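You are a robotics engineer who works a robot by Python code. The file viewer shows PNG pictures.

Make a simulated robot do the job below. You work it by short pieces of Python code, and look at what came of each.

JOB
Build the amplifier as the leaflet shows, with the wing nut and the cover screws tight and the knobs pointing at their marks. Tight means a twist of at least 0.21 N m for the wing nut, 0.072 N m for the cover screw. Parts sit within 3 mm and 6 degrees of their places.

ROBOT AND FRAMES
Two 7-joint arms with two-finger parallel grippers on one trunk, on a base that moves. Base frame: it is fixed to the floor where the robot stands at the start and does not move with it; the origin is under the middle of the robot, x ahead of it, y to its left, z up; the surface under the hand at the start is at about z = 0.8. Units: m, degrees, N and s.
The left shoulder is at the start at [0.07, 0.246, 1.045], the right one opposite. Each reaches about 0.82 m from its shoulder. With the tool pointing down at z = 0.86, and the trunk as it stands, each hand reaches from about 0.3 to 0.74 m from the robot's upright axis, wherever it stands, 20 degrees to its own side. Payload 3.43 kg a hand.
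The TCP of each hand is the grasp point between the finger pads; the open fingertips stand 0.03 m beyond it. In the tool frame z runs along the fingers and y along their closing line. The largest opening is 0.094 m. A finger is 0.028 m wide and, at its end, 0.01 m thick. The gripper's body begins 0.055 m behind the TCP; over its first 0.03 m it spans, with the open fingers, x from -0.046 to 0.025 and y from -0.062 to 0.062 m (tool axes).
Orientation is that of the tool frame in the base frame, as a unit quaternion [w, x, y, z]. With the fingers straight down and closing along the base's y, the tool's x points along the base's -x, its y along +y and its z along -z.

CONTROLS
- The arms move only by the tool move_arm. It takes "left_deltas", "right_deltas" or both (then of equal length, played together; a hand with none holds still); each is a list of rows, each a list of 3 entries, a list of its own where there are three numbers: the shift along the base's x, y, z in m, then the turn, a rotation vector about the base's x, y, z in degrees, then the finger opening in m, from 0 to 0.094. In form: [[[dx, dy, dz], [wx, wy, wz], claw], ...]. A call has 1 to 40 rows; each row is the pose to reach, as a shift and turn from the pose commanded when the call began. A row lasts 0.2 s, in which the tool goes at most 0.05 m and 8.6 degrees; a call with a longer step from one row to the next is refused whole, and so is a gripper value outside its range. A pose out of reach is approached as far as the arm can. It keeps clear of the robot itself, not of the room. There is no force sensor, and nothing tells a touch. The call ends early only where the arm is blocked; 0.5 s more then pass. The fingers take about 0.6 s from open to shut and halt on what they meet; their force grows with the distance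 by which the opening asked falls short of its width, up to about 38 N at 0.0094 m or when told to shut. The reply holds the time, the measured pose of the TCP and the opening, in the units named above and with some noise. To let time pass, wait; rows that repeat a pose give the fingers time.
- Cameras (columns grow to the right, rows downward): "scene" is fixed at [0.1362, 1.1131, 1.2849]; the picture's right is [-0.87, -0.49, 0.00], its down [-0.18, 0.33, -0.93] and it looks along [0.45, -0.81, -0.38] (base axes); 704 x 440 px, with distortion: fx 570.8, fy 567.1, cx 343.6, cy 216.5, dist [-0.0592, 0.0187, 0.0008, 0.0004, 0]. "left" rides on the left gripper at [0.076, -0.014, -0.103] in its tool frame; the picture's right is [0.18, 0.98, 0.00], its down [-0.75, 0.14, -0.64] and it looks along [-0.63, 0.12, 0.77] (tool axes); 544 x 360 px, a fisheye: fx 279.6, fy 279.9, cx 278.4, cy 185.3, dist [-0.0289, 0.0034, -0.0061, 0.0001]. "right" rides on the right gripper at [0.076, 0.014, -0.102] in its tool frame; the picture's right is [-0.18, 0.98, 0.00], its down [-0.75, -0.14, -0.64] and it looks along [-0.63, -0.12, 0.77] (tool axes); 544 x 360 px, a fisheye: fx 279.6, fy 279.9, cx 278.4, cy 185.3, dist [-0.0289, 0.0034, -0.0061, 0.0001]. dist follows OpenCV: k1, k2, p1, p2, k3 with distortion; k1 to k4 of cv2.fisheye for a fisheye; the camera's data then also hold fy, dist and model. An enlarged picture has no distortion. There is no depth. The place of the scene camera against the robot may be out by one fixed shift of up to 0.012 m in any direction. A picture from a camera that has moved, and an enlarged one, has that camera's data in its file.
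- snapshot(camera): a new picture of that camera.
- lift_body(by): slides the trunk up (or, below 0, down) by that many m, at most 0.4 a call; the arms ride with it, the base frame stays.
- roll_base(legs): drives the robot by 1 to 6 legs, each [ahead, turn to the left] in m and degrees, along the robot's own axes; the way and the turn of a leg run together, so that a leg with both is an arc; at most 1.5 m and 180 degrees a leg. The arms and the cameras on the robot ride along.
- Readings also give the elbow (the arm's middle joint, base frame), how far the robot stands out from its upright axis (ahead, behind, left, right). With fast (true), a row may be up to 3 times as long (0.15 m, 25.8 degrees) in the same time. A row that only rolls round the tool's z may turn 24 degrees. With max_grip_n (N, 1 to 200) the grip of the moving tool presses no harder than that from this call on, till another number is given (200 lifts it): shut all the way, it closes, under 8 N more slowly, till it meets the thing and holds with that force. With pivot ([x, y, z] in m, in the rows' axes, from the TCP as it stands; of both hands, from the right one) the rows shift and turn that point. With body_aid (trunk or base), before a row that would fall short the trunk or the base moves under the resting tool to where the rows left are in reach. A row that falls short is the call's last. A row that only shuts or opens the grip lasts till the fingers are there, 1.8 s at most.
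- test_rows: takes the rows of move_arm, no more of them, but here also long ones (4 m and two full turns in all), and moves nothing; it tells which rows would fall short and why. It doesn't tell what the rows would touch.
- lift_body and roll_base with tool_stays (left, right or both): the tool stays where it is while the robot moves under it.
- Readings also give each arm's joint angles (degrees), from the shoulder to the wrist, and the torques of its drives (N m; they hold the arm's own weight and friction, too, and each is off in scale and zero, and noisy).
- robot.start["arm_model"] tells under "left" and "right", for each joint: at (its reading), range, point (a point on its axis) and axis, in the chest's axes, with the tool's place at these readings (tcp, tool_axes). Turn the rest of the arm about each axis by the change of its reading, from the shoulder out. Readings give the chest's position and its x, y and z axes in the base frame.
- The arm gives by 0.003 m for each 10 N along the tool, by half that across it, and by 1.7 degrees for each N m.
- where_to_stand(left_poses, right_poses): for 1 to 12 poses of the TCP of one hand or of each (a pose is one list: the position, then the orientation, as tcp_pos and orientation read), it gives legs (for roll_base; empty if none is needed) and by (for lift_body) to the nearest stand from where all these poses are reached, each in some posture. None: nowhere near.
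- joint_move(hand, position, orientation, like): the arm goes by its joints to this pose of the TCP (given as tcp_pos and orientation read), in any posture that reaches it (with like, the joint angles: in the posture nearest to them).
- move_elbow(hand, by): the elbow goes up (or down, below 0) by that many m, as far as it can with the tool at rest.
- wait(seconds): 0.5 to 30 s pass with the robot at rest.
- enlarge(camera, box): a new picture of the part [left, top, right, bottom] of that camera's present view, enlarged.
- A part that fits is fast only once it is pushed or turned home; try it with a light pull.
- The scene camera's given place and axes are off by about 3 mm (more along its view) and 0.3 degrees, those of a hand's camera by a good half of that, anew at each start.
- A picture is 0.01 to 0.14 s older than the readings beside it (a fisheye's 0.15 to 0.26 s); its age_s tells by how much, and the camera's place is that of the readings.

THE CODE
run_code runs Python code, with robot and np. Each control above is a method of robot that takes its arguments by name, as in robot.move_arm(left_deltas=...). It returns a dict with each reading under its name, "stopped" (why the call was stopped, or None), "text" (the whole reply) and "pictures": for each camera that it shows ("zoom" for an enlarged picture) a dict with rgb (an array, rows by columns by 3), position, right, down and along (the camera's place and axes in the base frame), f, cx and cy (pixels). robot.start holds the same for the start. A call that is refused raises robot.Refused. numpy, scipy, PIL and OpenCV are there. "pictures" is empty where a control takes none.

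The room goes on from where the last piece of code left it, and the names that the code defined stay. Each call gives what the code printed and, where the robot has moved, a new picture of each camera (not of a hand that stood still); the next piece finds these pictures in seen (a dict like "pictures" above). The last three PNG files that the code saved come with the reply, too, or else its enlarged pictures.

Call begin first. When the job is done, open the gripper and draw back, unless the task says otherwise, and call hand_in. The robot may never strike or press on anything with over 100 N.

Request:
begin()

```text
The code runs in /workdir/runs/start0.
t: 0.0
left_tcp_pos: [0.4621, 0.1193, 1.1492]
left_orientation: [0.0, 0.0, 1.0, 0.001]
left_finger_gap: 0.094
left_joint angles: [167.6, 5.5, 26.9, 83.3, 23.5, -106.7, 59.8]
left_joint torques: [10.03, 2.05, 1.47, -7.47, -0.07, -0.28, -0.03]
left_elbow: [0.1577, 0.2615, 1.3209]
right_tcp_pos: [0.4624, -0.3177, 1.0559]
right_orientation: [0.0, 0.0, 1.0, 0.0]
right_finger_gap: 0.0939
right_joint angles: [169.6, -6.7, -16.4, 100.3, 34.5, -85.1, 6.5]
right_joint torques: [10.4, 0.44, -2.43, -7.25, -0.07, -0.07, 0.01]
right_elbow: [0.1491, -0.2195, 1.3241]
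trunk travel left (down, up): [-0.625, 0.215]
robot x, y, heading: [0.0028, 0.0011, -0.2]
stands out: [0.522, 0.272, 0.328, 0.38]
chest position: [-0.0003, 0.0009, 1.0439]
chest axes: [[1.0, 0.0, -0.0001], [0.0, 1.0, 0.0], [0.0001, 0.0, 1.0]]
at 0 s; pictures: scene, right, left
```

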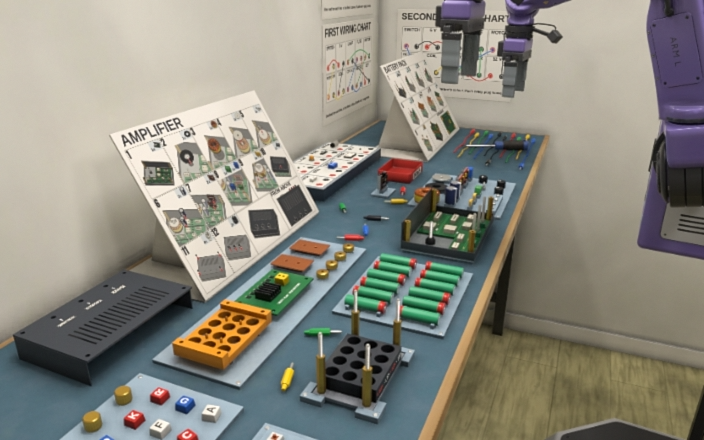

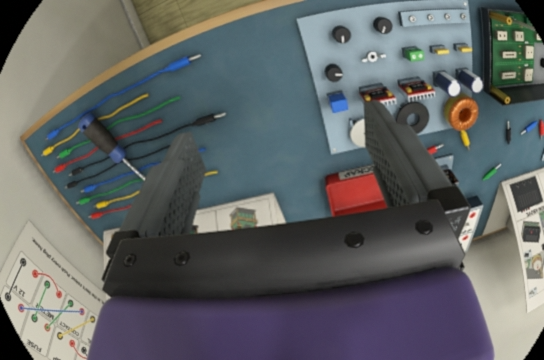

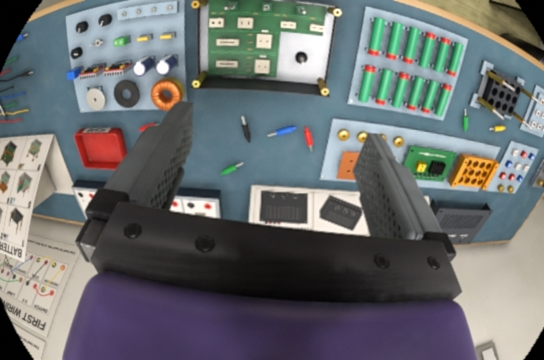

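```python
print(robot.start.keys())
for k,v in robot.start['pictures'].items():
    print(k,{a:(b if a!='rgb' else b.shape) for a,b in v.items()})
r=robot.enlarge(camera='scene',box=[100,80,330,310])
print(r['text'])
print({a:(b if a!='rgb' else b.shape) for a,b in r['pictures']['zoom'].items()})
print(robot.start['arm_model'])
```

```text
dict_keys(['stopped', 'text', 't', 'left_tcp_pos', 'left_orientation', 'left_finger_gap', 'left_joint angles', 'left_joint torques', 'left_elbow', 'right_tcp_pos', 'right_orientation', 'right_finger_gap', 'right_joint angles', 'right_joint torques', 'right_elbow', 'trunk travel left (down, up)', 'robot x, y, heading', 'stands out', 'chest position', 'chest axes', 'pictures', 'arm_model'])
scene {'position': array([0.1362, 1.1131, 1.2849]), 'right': array([-0.8737, -0.4866,  0.    ]), 'down': array([-0.1829,  0.3285, -0.9266]), 'along': array([ 0.4508, -0.8095, -0.376 ]), 'f': 570.8, 'cx': 343.6, 'cy': 216.5, 'fy': 567.1, 'dist': array([-0.0592,  0.0187,  0.0008,  0.0004,  0.    ]), 'model': 'radial', 'age_s': 0.077, 'rgb': (440, 704, 3)}
right {'position': array([ 0.3867, -0.3033,  1.1594]), 'right': array([ 1.839e-01,  9.829e-01, -5.000e-04]), 'down': array([ 0.7535, -0.1407,  0.6423]), 'along': array([ 0.6312, -0.1185, -0.7664]), 'f': 279.6, 'cx': 278.4, 'cy': 185.3, 'fy': 279.9, 'dist': array([-0.0289,  0.0034, -0.0061,  0.0001]), 'model': 'fisheye', 'age_s': 0.193, 'rgb': (360, 544, 3)}
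left {'position': array([0.3861, 0.1037, 1.2526]), 'right': array([-1.841e-01,  9.829e-01,  6.000e-04]), 'down': array([0.7532, 0.1407, 0.6425]), 'along': array([ 0.6314,  0.1187, -0.7664]), 'f': 279.6, 'cx': 278.4, 'cy': 185.3, 'fy': 279.9, 'dist': array([-0.0289,  0.0034, -0.0061,  0.0001]), 'model': 'fisheye', 'age_s': 0.235, 'rgb': (360, 544, 3)}
1.88 times; it has an f, cx and cy of its own
{'position': array([0.1362, 1.1131, 1.2849]), 'right': array([-0.8737, -0.4866,  0.    ]), 'down': array([-0.1829,  0.3285, -0.9266]), 'along': array([ 0.4508, -0.8095, -0.376 ]), 'f': 1074.1, 'cx': 597.3, 'cy': 262.4, 'age_s': 0.077, 'rgb': (442, 704, 3)}
{'left': {'at': [167.56, 5.49, 26.89, 83.27, 23.51, -106.7, 59.77], 'range': [[-66.0, 170.0], [-23.0, 147.0], [-147.0, 147.0], [2.0, 144.0], [-164.0, 164.0], [-164.0, 164.0], [-172.0, 172.0]], 'point': [[0.0699, 0.1771, 0.0001], [0.0699, 0.2463, 0.0001], [0.0885, 0.2546, 0.0845], [0.1581, 0.2607, 0.2771], [0.2576, 0.2184, 0.3025], [0.4621, 0.1192, 0.2946], [0.4621, 0.1192, 0.2396]], 'axis': [[0.0, -1.0, 0.0], [-0.9765, 0.0, 0.2153], [-0.2144, -0.0957, -0.9721], [0.4234, 0.8877, -0.1807], [-0.8993, 0.436, 0.0348], [-0.7481, -0.4358, 0.5005], [0.0003, 0.0002, 1.0]], 'slides': [False, False, False, False, False, False, False], 'tcp': [0.462, 0.1192, 0.1046], 'tool_axes': [[-1.0, 0.0, 0.0003], [0.0, 1.0, -0.0002], [-0.0003, -0.0002, -1.0]]}, 'right': {'at': [169.6, -6.73, -16.37, 100.34, 34.45, -85.1, 6.46], 'range': [[-66.0, 170.0], [-23.0, 147.0], [-147.0, 147.0], [2.0, 144.0], [-164.0, 164.0], [-164.0, 164.0], [-172.0, 172.0]], 'point': [[0.0699, -0.177, 0.0001], [0.0699, -0.2462, 0.0001], [0.0854, -0.2361, 0.0849], [0.1499, -0.2206, 0.2787], [0.2568, -0.2504, 0.2729], [0.4619, -0.3178, 0.2016], [0.4619, -0.3179, 0.1466]], 'axis':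 [[0.0, -1.0, 0.0], [0.9836, 0.0, -0.1804], [0.1792, 0.1172, 0.9768], [0.257, 0.9528, -0.1615], [0.9021, -0.2965, -0.3137], [0.0978, -0.8605, -0.5], [0.0005, -0.0002, -1.0]], 'slides': [False, False, False, False, False, False, False], 'tcp': [0.462, -0.3179, 0.0116], 'tool_axes': [[-1.0, -0.0002, -0.0005], [-0.0002, 1.0, -0.0002], [0.0005, -0.0002, -1.0]]}}
at 0 s; pictures: 002_zoom.png
```

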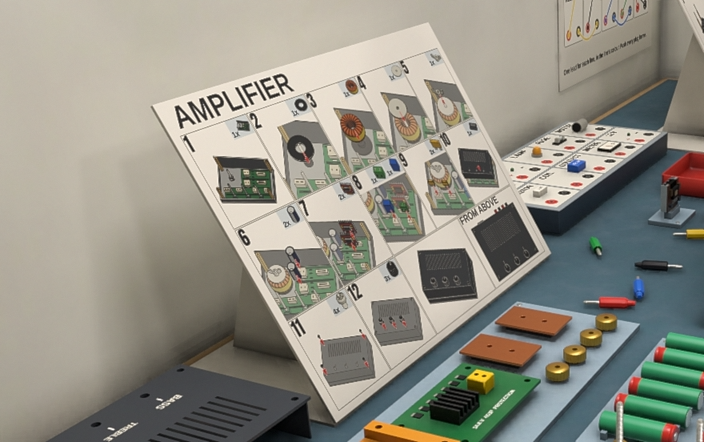

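```python
import cv2, time, json
from PIL import Image
from scipy.spatial.transform import Rotation as Rot
np.set_printoptions(precision=4,suppress=True,linewidth=160)
def ray(p,u,v):
    fx=p['f'];fy=p.get('fy',fx)
    K=np.array([[fx,0,p['cx']],[0,fy,p['cy']],[0,0,1.]])
    pt=np.array([[[u,v]]],float)
    m=p.get('model')
    if m=='fisheye': x,y=cv2.fisheye.undistortPoints(pt,K,np.array(p['dist'],float))[0,0]
    elif m=='radial': x,y=cv2.undistortPoints(pt,K,np.array(p['dist'],float))[0,0]
    else: x,y=(u-p['cx'])/fx,(v-p['cy'])/fy
    d=x*np.array(p['right'])+y*np.array(p['down'])+np.array(p['along'])
    return d/np.linalg.norm(d)
def hit(p,u,v,z):
    d=ray(p,u,v);o=np.array(p['position']);return o+d*(z-o[2])/d[2]
def proj(p,X):
    X=np.atleast_2d(np.array(X,float))-np.array(p['position'])
    c=np.stack([X@p['right'],X@p['down'],X@p['along']],1)
    fx=p['f'];fy=p.get('fy',fx);m=p.get('model')
    if m=='fisheye':
        r=np.hypot(c[:,0],c[:,1])+1e-12;th=np.arctan2(r,c[:,2]);k=p['dist']
        td=th*(1+k[0]*th**2+k[1]*th**4+k[2]*th**6+k[3]*th**8)
        x=c[:,0]/r*td;y=c[:,1]/r*td
    else:
        x=c[:,0]/c[:,2];y=c[:,1]/c[:,2]
        if m=='radial':
            k=p['dist'];r2=x*x+y*y;s=1+k[0]*r2+k[1]*r2*r2+k[4]*r2**3
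            x,y=x*s+2*k[2]*x*y+k[3]*(r2+2*x*x),y*s+k[2]*(r2+2*y*y)+2*k[3]*x*y
    return np.stack([fx*x+p['cx'],fy*y+p['cy']],1)
def tri(obs):
    A=np.zeros((3,3));b=np.zeros(3);L=[]
    for p,u,v in obs:
        d=ray(p,u,v);o=np.array(p['position']);M=np.eye(3)-np.outer(d,d);A+=M;b+=M@o;L.append((M,o))
    X=np.linalg.solve(A,b)
    return X,[round(float(np.linalg.norm(M@(X-o))),4) for M,o in L]
S0=robot.start['pictures']
for n,(u,v) in dict(lfL=(205,301),lfR=(318,212),chA=(402,250),chB=(470,262),chC=(493,222),cov1=(17,355),cov2=(90,385),cov3=(192,306),edge1=(424,440),edge2=(548,137),back=(385,121)).items():
    print(n,hit(S0['scene'],u,v,0.8))
for n,(u,v) in dict(chFL=(197,90),chFR=(326,96),lf1=(250,186),lf2=(366,190),toro=(166,95)).items():
    print(n,hit(S0['left'],u,v,0.8))
for b in ([380,150,530,270],[0,250,210,400],[440,115,550,185]):
    robot.enlarge(camera='scene',box=b)
```

```text
lfL [0.736  0.5086 0.8   ]
lfR [0.7826 0.0736 0.8   ]
chA [0.5308 0.1676 0.8   ]
chB [0.3967 0.154  0.8   ]
chC [ 0.4127 -0.0635  0.8   ]
cov1 [0.8681 0.7589 0.8   ]
cov2 [0.7207 0.7501 0.8   ]
cov3 [0.7437 0.5314 0.8   ]
edge1 [0.3016 0.6259 0.8   ]
edge2 [ 0.4554 -0.9297  0.8   ]
back [ 1.0596 -0.875   0.8   ]
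chFL [ 0.5722 -0.0055  0.8   ]
chFR [0.5457 0.2177 0.8   ]
lf1 [0.772  0.1148 0.8   ]
lf2 [0.7366 0.3678 0.8   ]
toro [ 0.5877 -0.0643  0.8   ]
at 0 s; pictures: 003_zoom.png, 004_zoom.png, 005_zoom.png
```

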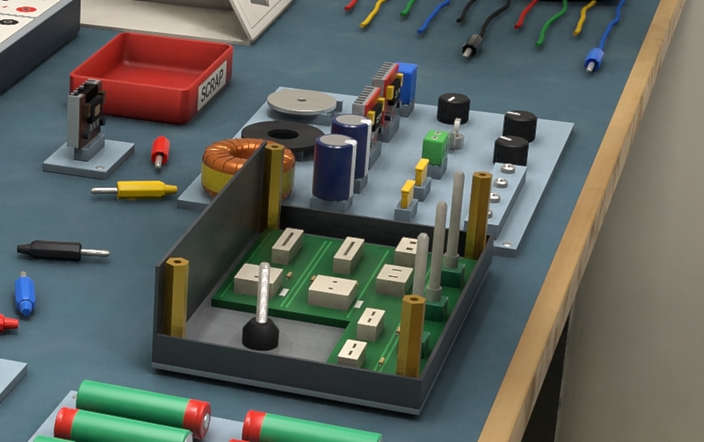

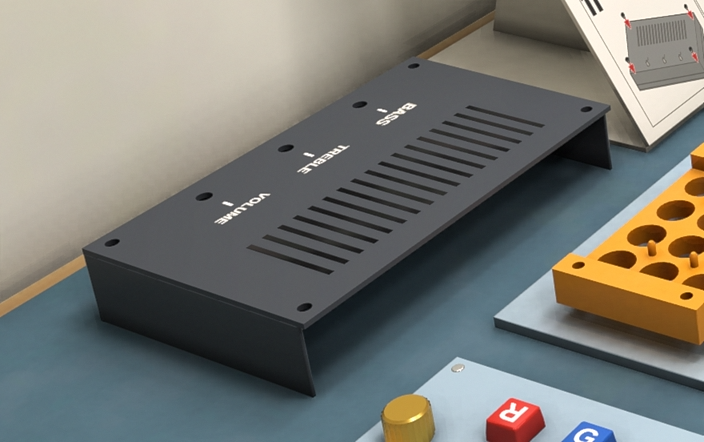

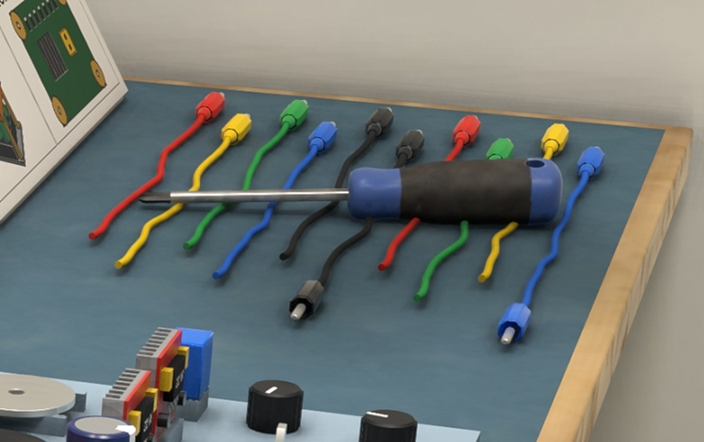

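```python
R0=np.array([[-1.,0,0],[0,1,0],[0,0,-1]])
def rz(a):return Rot.from_euler('z',a,degrees=True).as_matrix()
def ry(a):return Rot.from_euler('y',a,degrees=True).as_matrix()
def rx(a):return Rot.from_euler('x',a,degrees=True).as_matrix()
def q2R(q):return Rot.from_quat([q[1],q[2],q[3],q[0]]).as_matrix()
def R2q(R):
    q=Rot.from_matrix(R).as_quat();return [float(q[3]),float(q[0]),float(q[1]),float(q[2])]
def ori(yaw=0,pitch=0,roll=0):return rz(yaw)@ry(-pitch)@rx(roll)@R0
ST={'r':robot.start}
CMD={h:[np.array(robot.start[h+'_tcp_pos'],float),q2R(robot.start[h+'_orientation']),0.094] for h in('left','right')}
def meas(h,r=None):
    r=r or ST['r'];return np.array(r[h+'_tcp_pos'],float),q2R(r[h+'_orientation']),r[h+'_finger_gap']
def sync(h):
    p,R,g=meas(h);CMD[h][0]=p;CMD[h][1]=R
def rows_for(h,wps,step=0.04,astep=7.5):
    p0,Rs,g0=CMD[h];p,R,g=p0.copy(),Rs.copy(),g0;rows=[]
    for w in wps:
        p1=np.array(w[0],float) if w[0] is not None else p
        R1=w[1] if len(w)>1 and w[1] is not None else R
        g1=w[2] if len(w)>2 and w[2] is not None else g
        st=w[3] if len(w)>3 else step
        rv=Rot.from_matrix(R1@R.T).as_rotvec()
        n=max(1,int(np.ceil(max(np.linalg.norm(p1-p)/st,np.degrees(np.linalg.norm(rv))/astep)-1e-6)))
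        for i in range(1,n+1):
            t=i/n;rows.append((p+(p1-p)*t,Rot.from_rotvec(rv*t).as_matrix()@R,g1))
        p,R,g=p1,R1,g1
    return rows
def enc(h,rows):
    p0,Rs,_=CMD[h]
    return [[[float(x) for x in p-p0],[float(x) for x in np.degrees(Rot.from_matrix(R@Rs.T).as_rotvec())],float(g)] for p,R,g in rows]
def show(h):
    p,R,g=meas(h);c=CMD[h]
    print(h,'t',ST['r']['t'],'p',p,'err mm',np.round((p-c[0])*1000,1),'aerr',np.round(np.degrees(Rot.from_matrix(R@c[1].T).as_rotvec()),2),'gap',g,'q',ST['r'][h+'_joint angles'])
def play(h,rows,quiet=False,**kw):
    for i in range(0,len(rows),40):
        ch=rows[i:i+40]
        r=robot.move_arm(**{h+'_deltas':enc(h,ch)},**kw);ST['r']=r
        CMD[h]=[ch[-1][0].copy(),ch[-1][1].copy(),ch[-1][2]]
        if r['stopped']:
            print('STOPPED',r['stopped']);show(h);sync(h);return r
    if not quiet:show(h)
    return r
def path(h,wps,step=0.04,astep=7.5,**kw):return play(h,rows_for(h,wps,step,astep),**kw)
def go(h,p=None,R=None,g=None,step=0.04,astep=7.5,**kw):return path(h,[(p,R,g)],step,astep,**kw)
def test(h,wps):
    rows=rows_for(h,wps)
    if len(rows)>40: rows=[rows[int(i)] for i in np.linspace(0,len(rows)-1,40)]
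    print(robot.test_rows(**{h+'_deltas':enc(h,rows)})['text'])
def snap(c):return robot.snapshot(camera=c)['pictures'][c]
def zoom(c,box):return robot.enlarge(camera=c,box=[int(round(b)) for b in box])['pictures']['zoom']
def save(a,n,s=1):
    im=Image.fromarray(np.ascontiguousarray(a).astype(np.uint8))
    if s!=1:im=im.resize((int(im.width*s),int(im.height*s)),Image.LANCZOS)
    im.save(n)
test('left',[([0.60,0.27,1.08],ori(5,45))])
r=go('left',[0.60,0.27,1.08],ori(5,45))
print(r['text'])
```

```text
every row is in reach
left t 2.0 p [0.5985 0.2695 1.0803] err mm [-1.5 -0.5  0.3] aerr [-0.22  0.17 -0.  ] gap 0.094 q [160.4, 39.6, 29.4, 104.5, -65.2, -54.9, 68.9]
t: 2.0
left_tcp_pos: [0.5985, 0.2695, 1.0803]
left_orientation: [0.381, -0.041, 0.924, 0.015]
left_finger_gap: 0.094
left_joint angles: [160.4, 39.6, 29.4, 104.5, -65.2, -54.9, 68.9]
left_joint torques: [11.75, -4.18, 5.89, -5.7, -0.54, 0.01, 0.02]
left_elbow: [0.1706, 0.4225, 1.2546]
right_tcp_pos: [0.4624, -0.3177, 1.0559]
right_orientation: [0.0, 0.0, 1.0, 0.0]
right_finger_gap: 0.0939
right_joint angles: [169.6, -6.7, -16.4, 100.3, 34.5, -85.2, 6.5]
right_joint torques: [10.26, -0.41, -2.63, -6.91, -0.07, -0.05, 0.03]
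right_elbow: [0.1517, -0.221, 1.3221]
left joints allow a turn about the tool's z of: [250.0, -130.0]
trunk travel left (down, up): [-0.625, 0.215]
robot x, y, heading: [0.0028, 0.0011, -0.2]
stands out: [0.634, 0.272, 0.499, 0.38]
chest position: [-0.0004, 0.0009, 1.0436]
chest axes: [[1.0, 0.0, 0.0], [0.0, 1.0, 0.0001], [0.0, -0.0001, 1.0]]
at 2 s; pictures: scene, left
```

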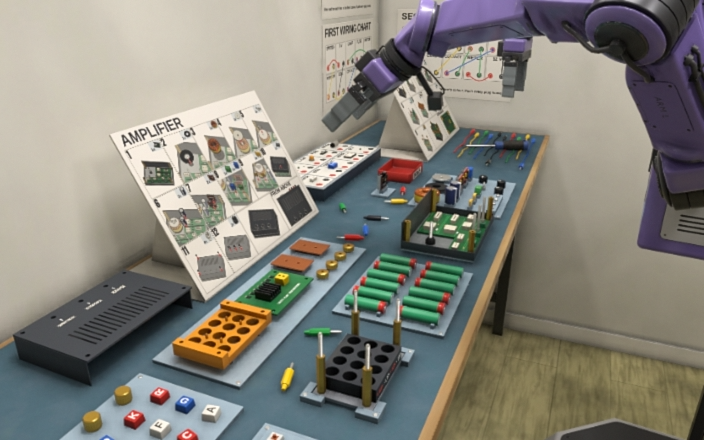

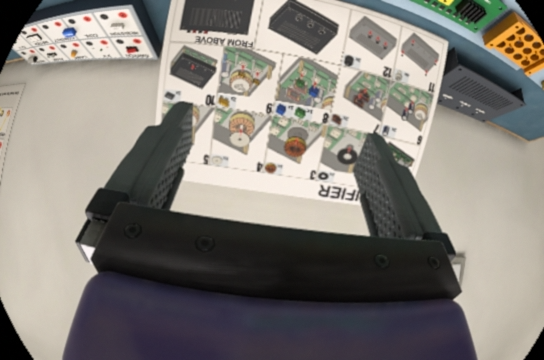

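```python
go('left',[0.63,0.29,1.10],ori(5,50))
p=snap('left');save(p['rgb'],'a.png',2)
```

```text
left t 3.0 p [0.6299 0.2915 1.1005] err mm [-0.1  1.5  0.5] aerr [ 0.02  0.15 -0.18] gap 0.094 q [157.3, 40.2, 30.4, 98.6, -69.6, -51.5, 65.7]
at 3 s; pictures: scene, left, a.png
```

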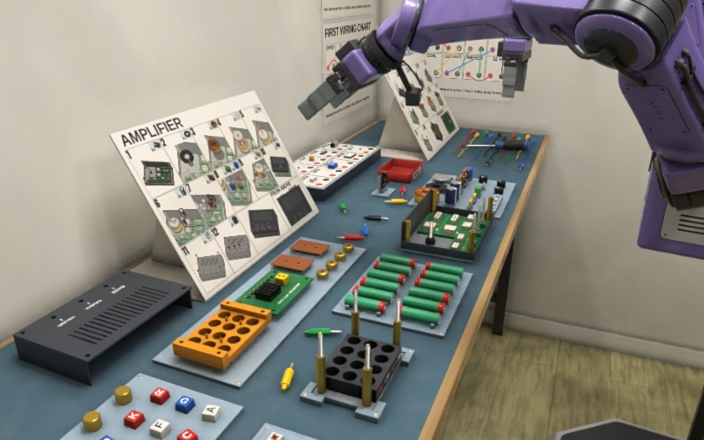

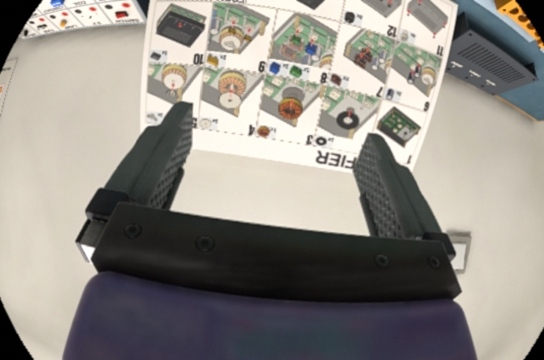

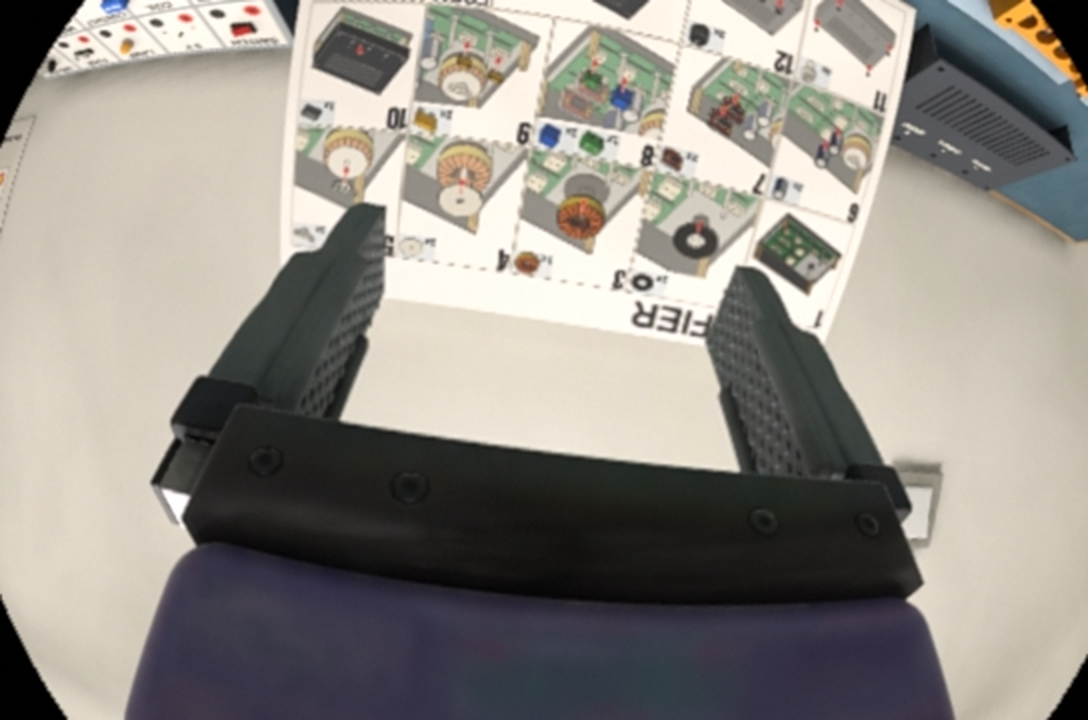

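```python
def zs(c,box,n,rot=True):
    z=zoom(c,box);a=z['rgb'];save(a[::-1,::-1] if rot else a,n);return z
z=zs('left',[310,75,430,165],'a.png')
z=zs('left',[200,60,320,145],'b.png')
z=zs('left',[140,50,260,135],'c.png')
print(z['rgb'].shape,z['f'],z['along'])
```

```text
(544, 544, 3) 1011.1 [ 0.9794  0.2016 -0.0145]
at 3 s; pictures: a.png, b.png, c.png
```

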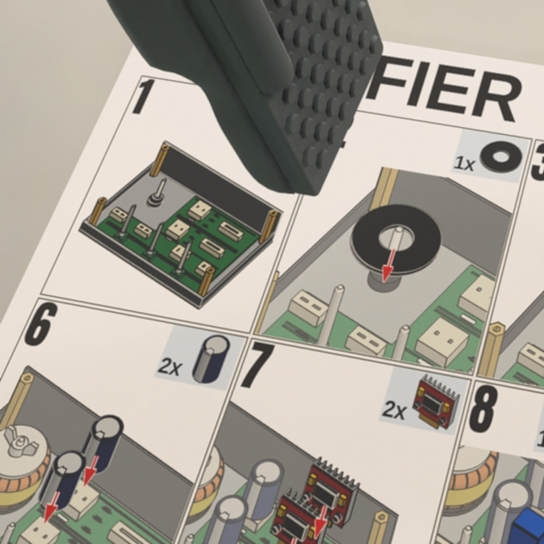

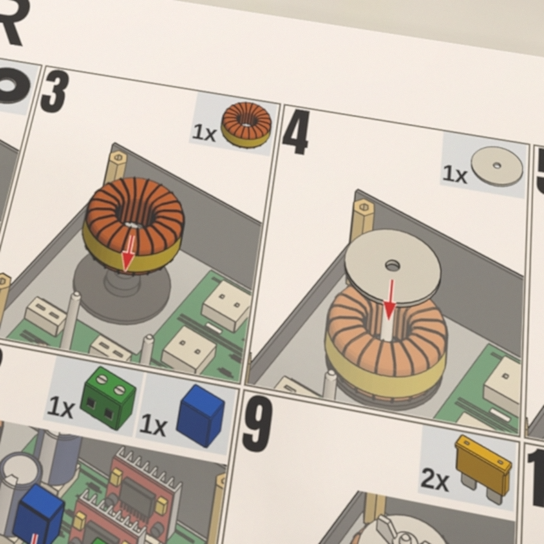

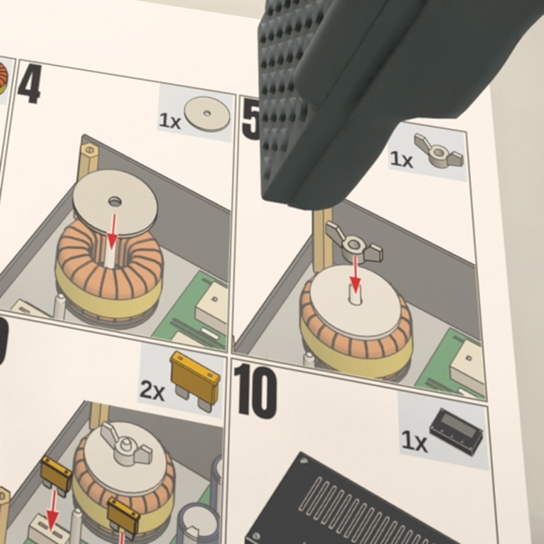

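```python
go('left',[0.65,0.30,1.04],ori(5,50))
p=snap('left')
```

```text
left t 4.0 p [0.6503 0.2997 1.0395] err mm [ 0.3 -0.3 -0.5] aerr [-0.03  0.15 -0.08] gap 0.094 q [150.7, 39.5, 27.5, 98.7, -80.1, -43.3, 70.4]
at 4 s; pictures: scene, left
```

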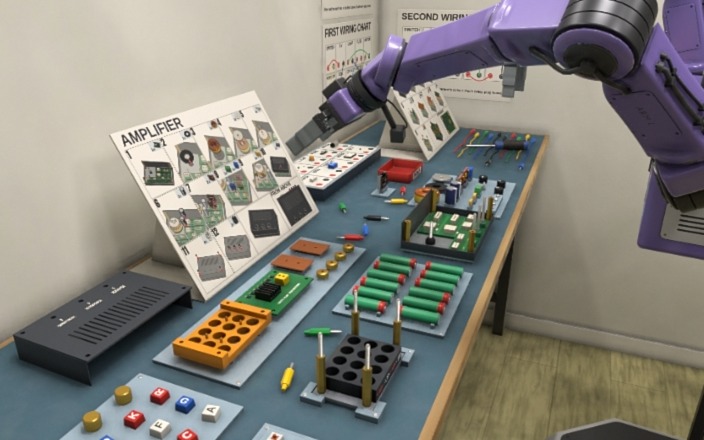

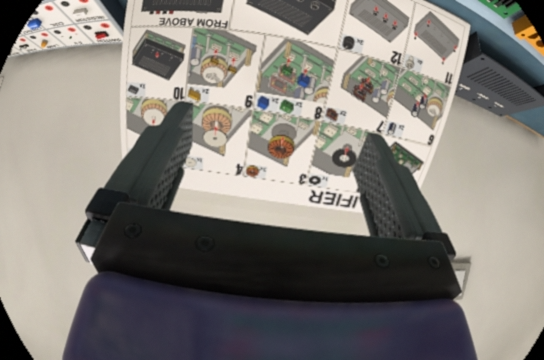

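```python
def zs(c,box,n,rot=True,s=1.5):
    z=zoom(c,box);a=z['rgb'];save(a[::-1,::-1] if rot else a,n,s);return z
z=zs('left',[380,65,455,140],'a.png')
z=zs('left',[322,48,397,123],'b.png')
z=zs('left',[252,35,337,120],'c.png')
```

```text
at 4 s; pictures: a.png, b.png, c.png
```

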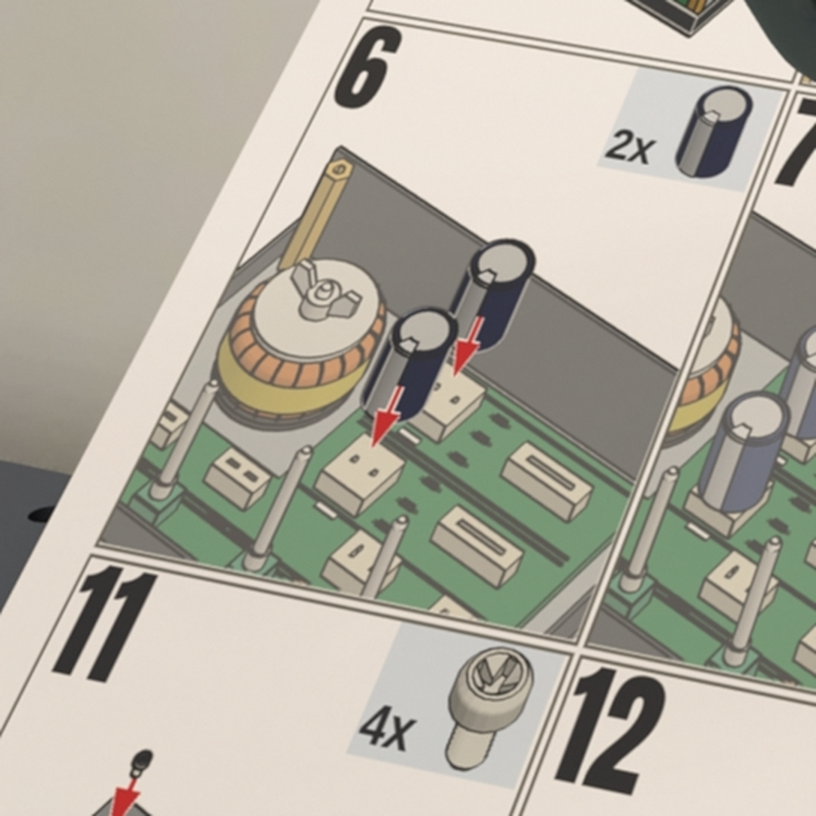

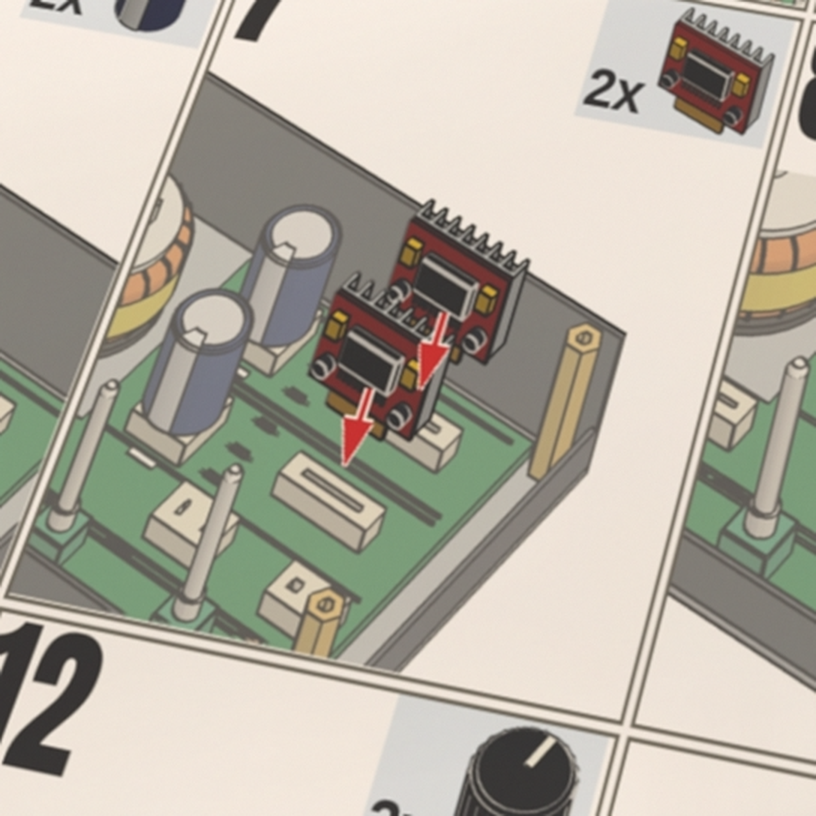

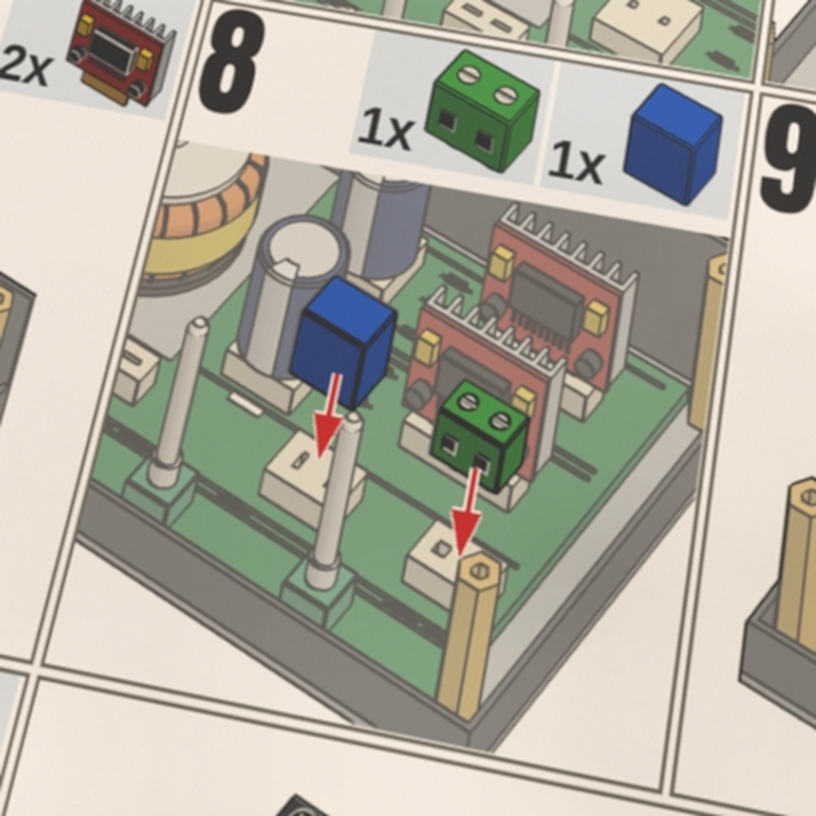

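```python
z=zs('left',[182,25,264,107],'a.png')
z=zs('left',[122,22,202,102],'b.png')
z=zs('left',[345,0,470,75],'c.png')
```

```text
at 4 s; pictures: a.png, b.png, c.png
```

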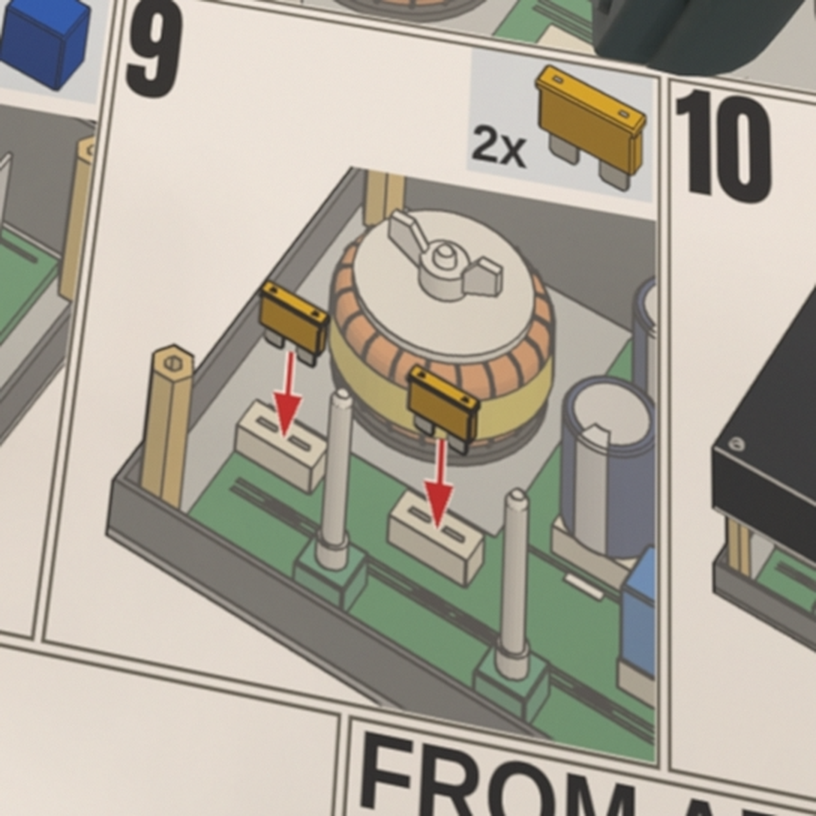

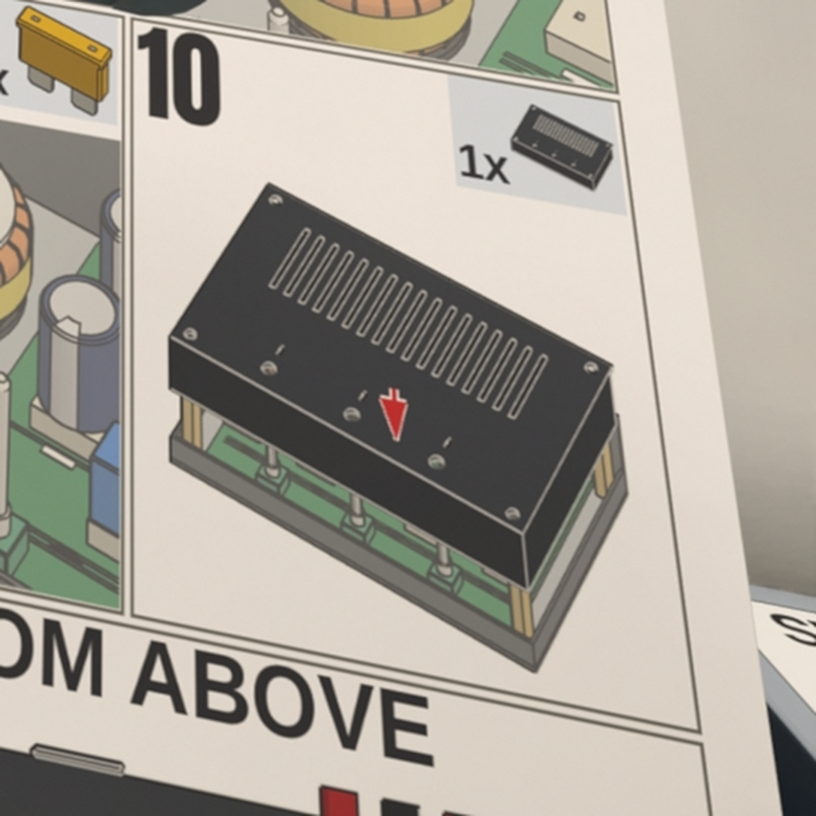

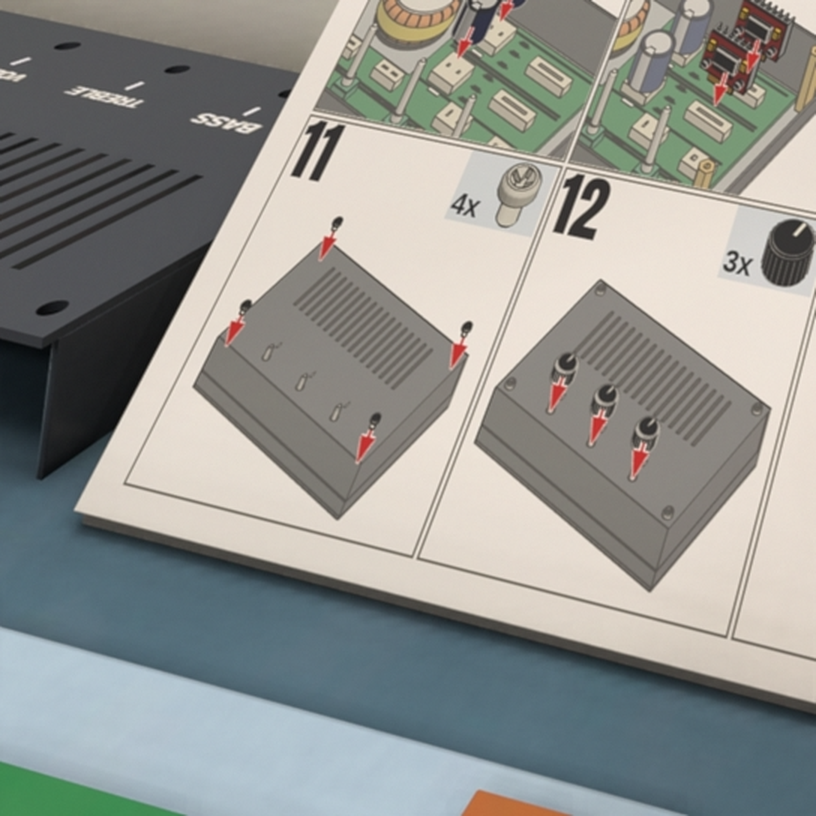

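```python
go('left',[0.65,0.27,1.02],ori(5,38))
p=snap('left')
z=zs('left',[150,5,370,135],'a.png',s=2)
```

```text
left t 5.2 p [0.6508 0.2682 1.0184] err mm [ 0.8 -1.8 -1.6] aerr [0.01 0.26 0.22] gap 0.094 q [144.4, 33.8, 32.8, 90.6, -59.6, -53.7, 61.7]
at 5 s; pictures: scene, left, a.png
```

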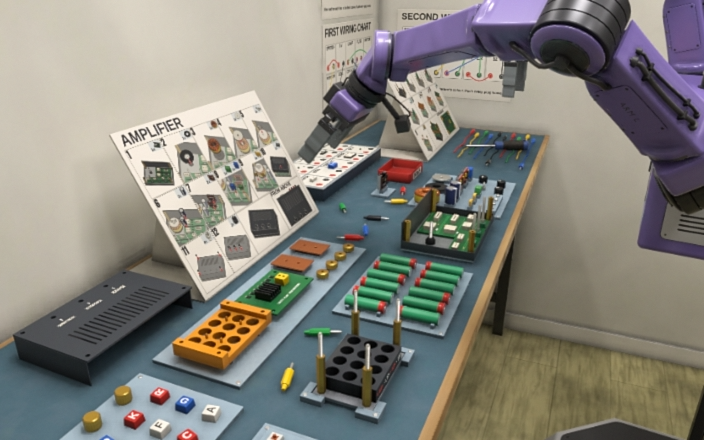

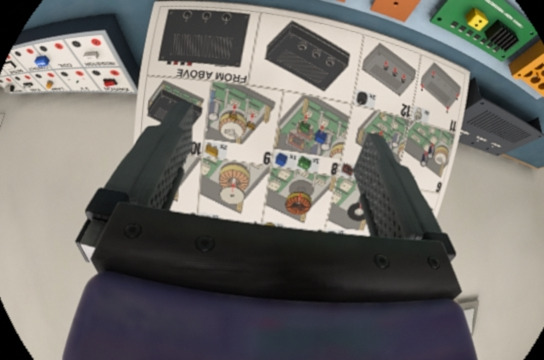

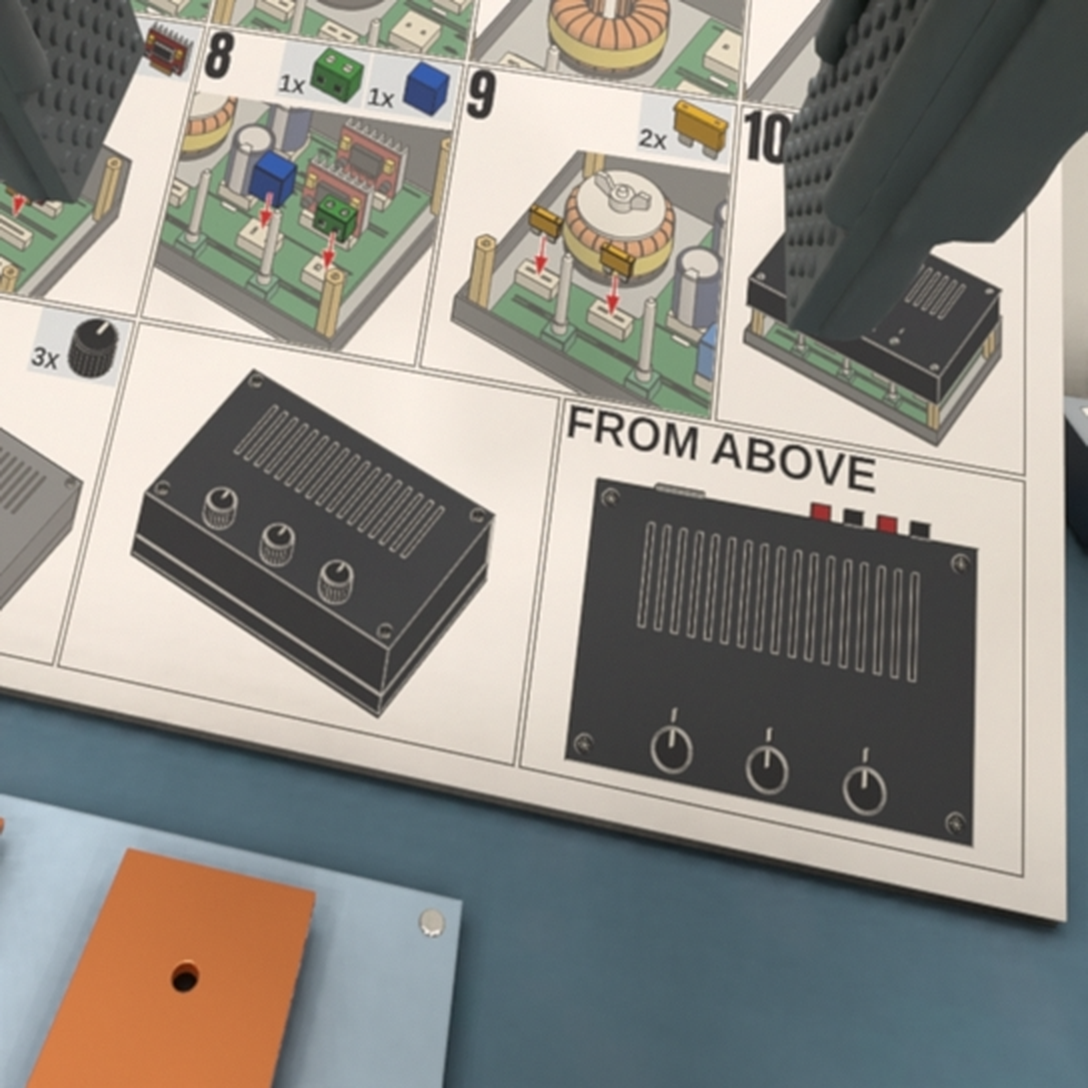

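```python
go('left',[0.46,0.12,1.0],ori(0,0))
go('right',[0.48,-0.17,0.98],ori(0,0))
```

```text
left t 7.1 p [0.4596 0.1207 0.9999] err mm [-0.4  0.7 -0.1] aerr [-0.   -0.34  0.  ] gap 0.094 q [149.9, 24.9, 43.4, 103.8, -14.9, -86.0, 72.9]
right t 8.8 p [ 0.4804 -0.171   0.9818] err mm [ 0.4 -1.   1.8] aerr [-0.11  0.   -0.11] gap 0.0939 q [164.2, -9.5, 5.9, 103.0, 28.1, -71.1, 23.8]
at 9 s; pictures: scene, right, left
```

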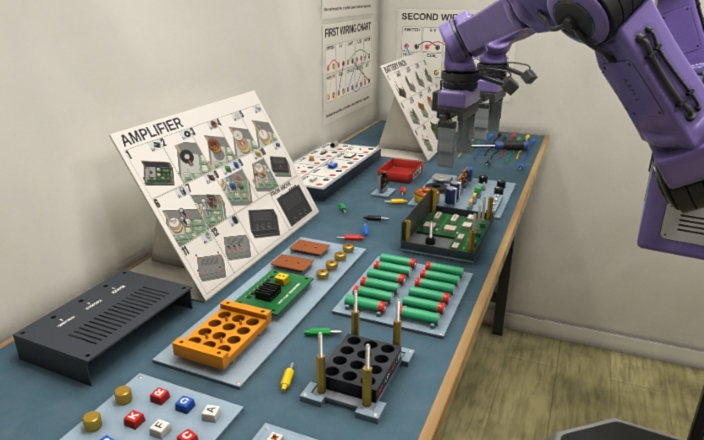

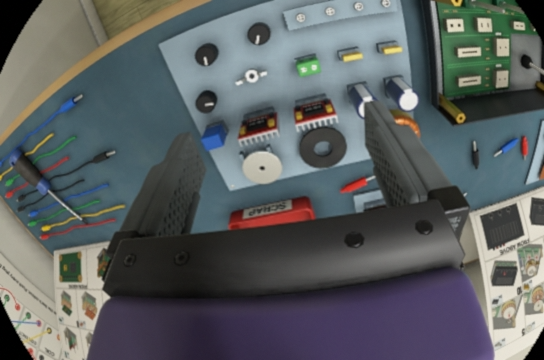

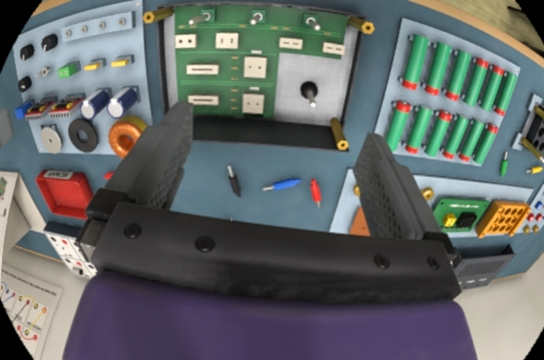

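```python
A={}
A['ch1']=zs('left',[140,0,380,160],'a.png',rot=False,s=2)
A['t1']=zs('right',[170,0,350,190],'b.png',rot=False,s=2)
A['t2']=zs('right',[280,0,440,160],'c.png',rot=False,s=2)
```

```text
at 9 s; pictures: a.png, b.png, c.png
```

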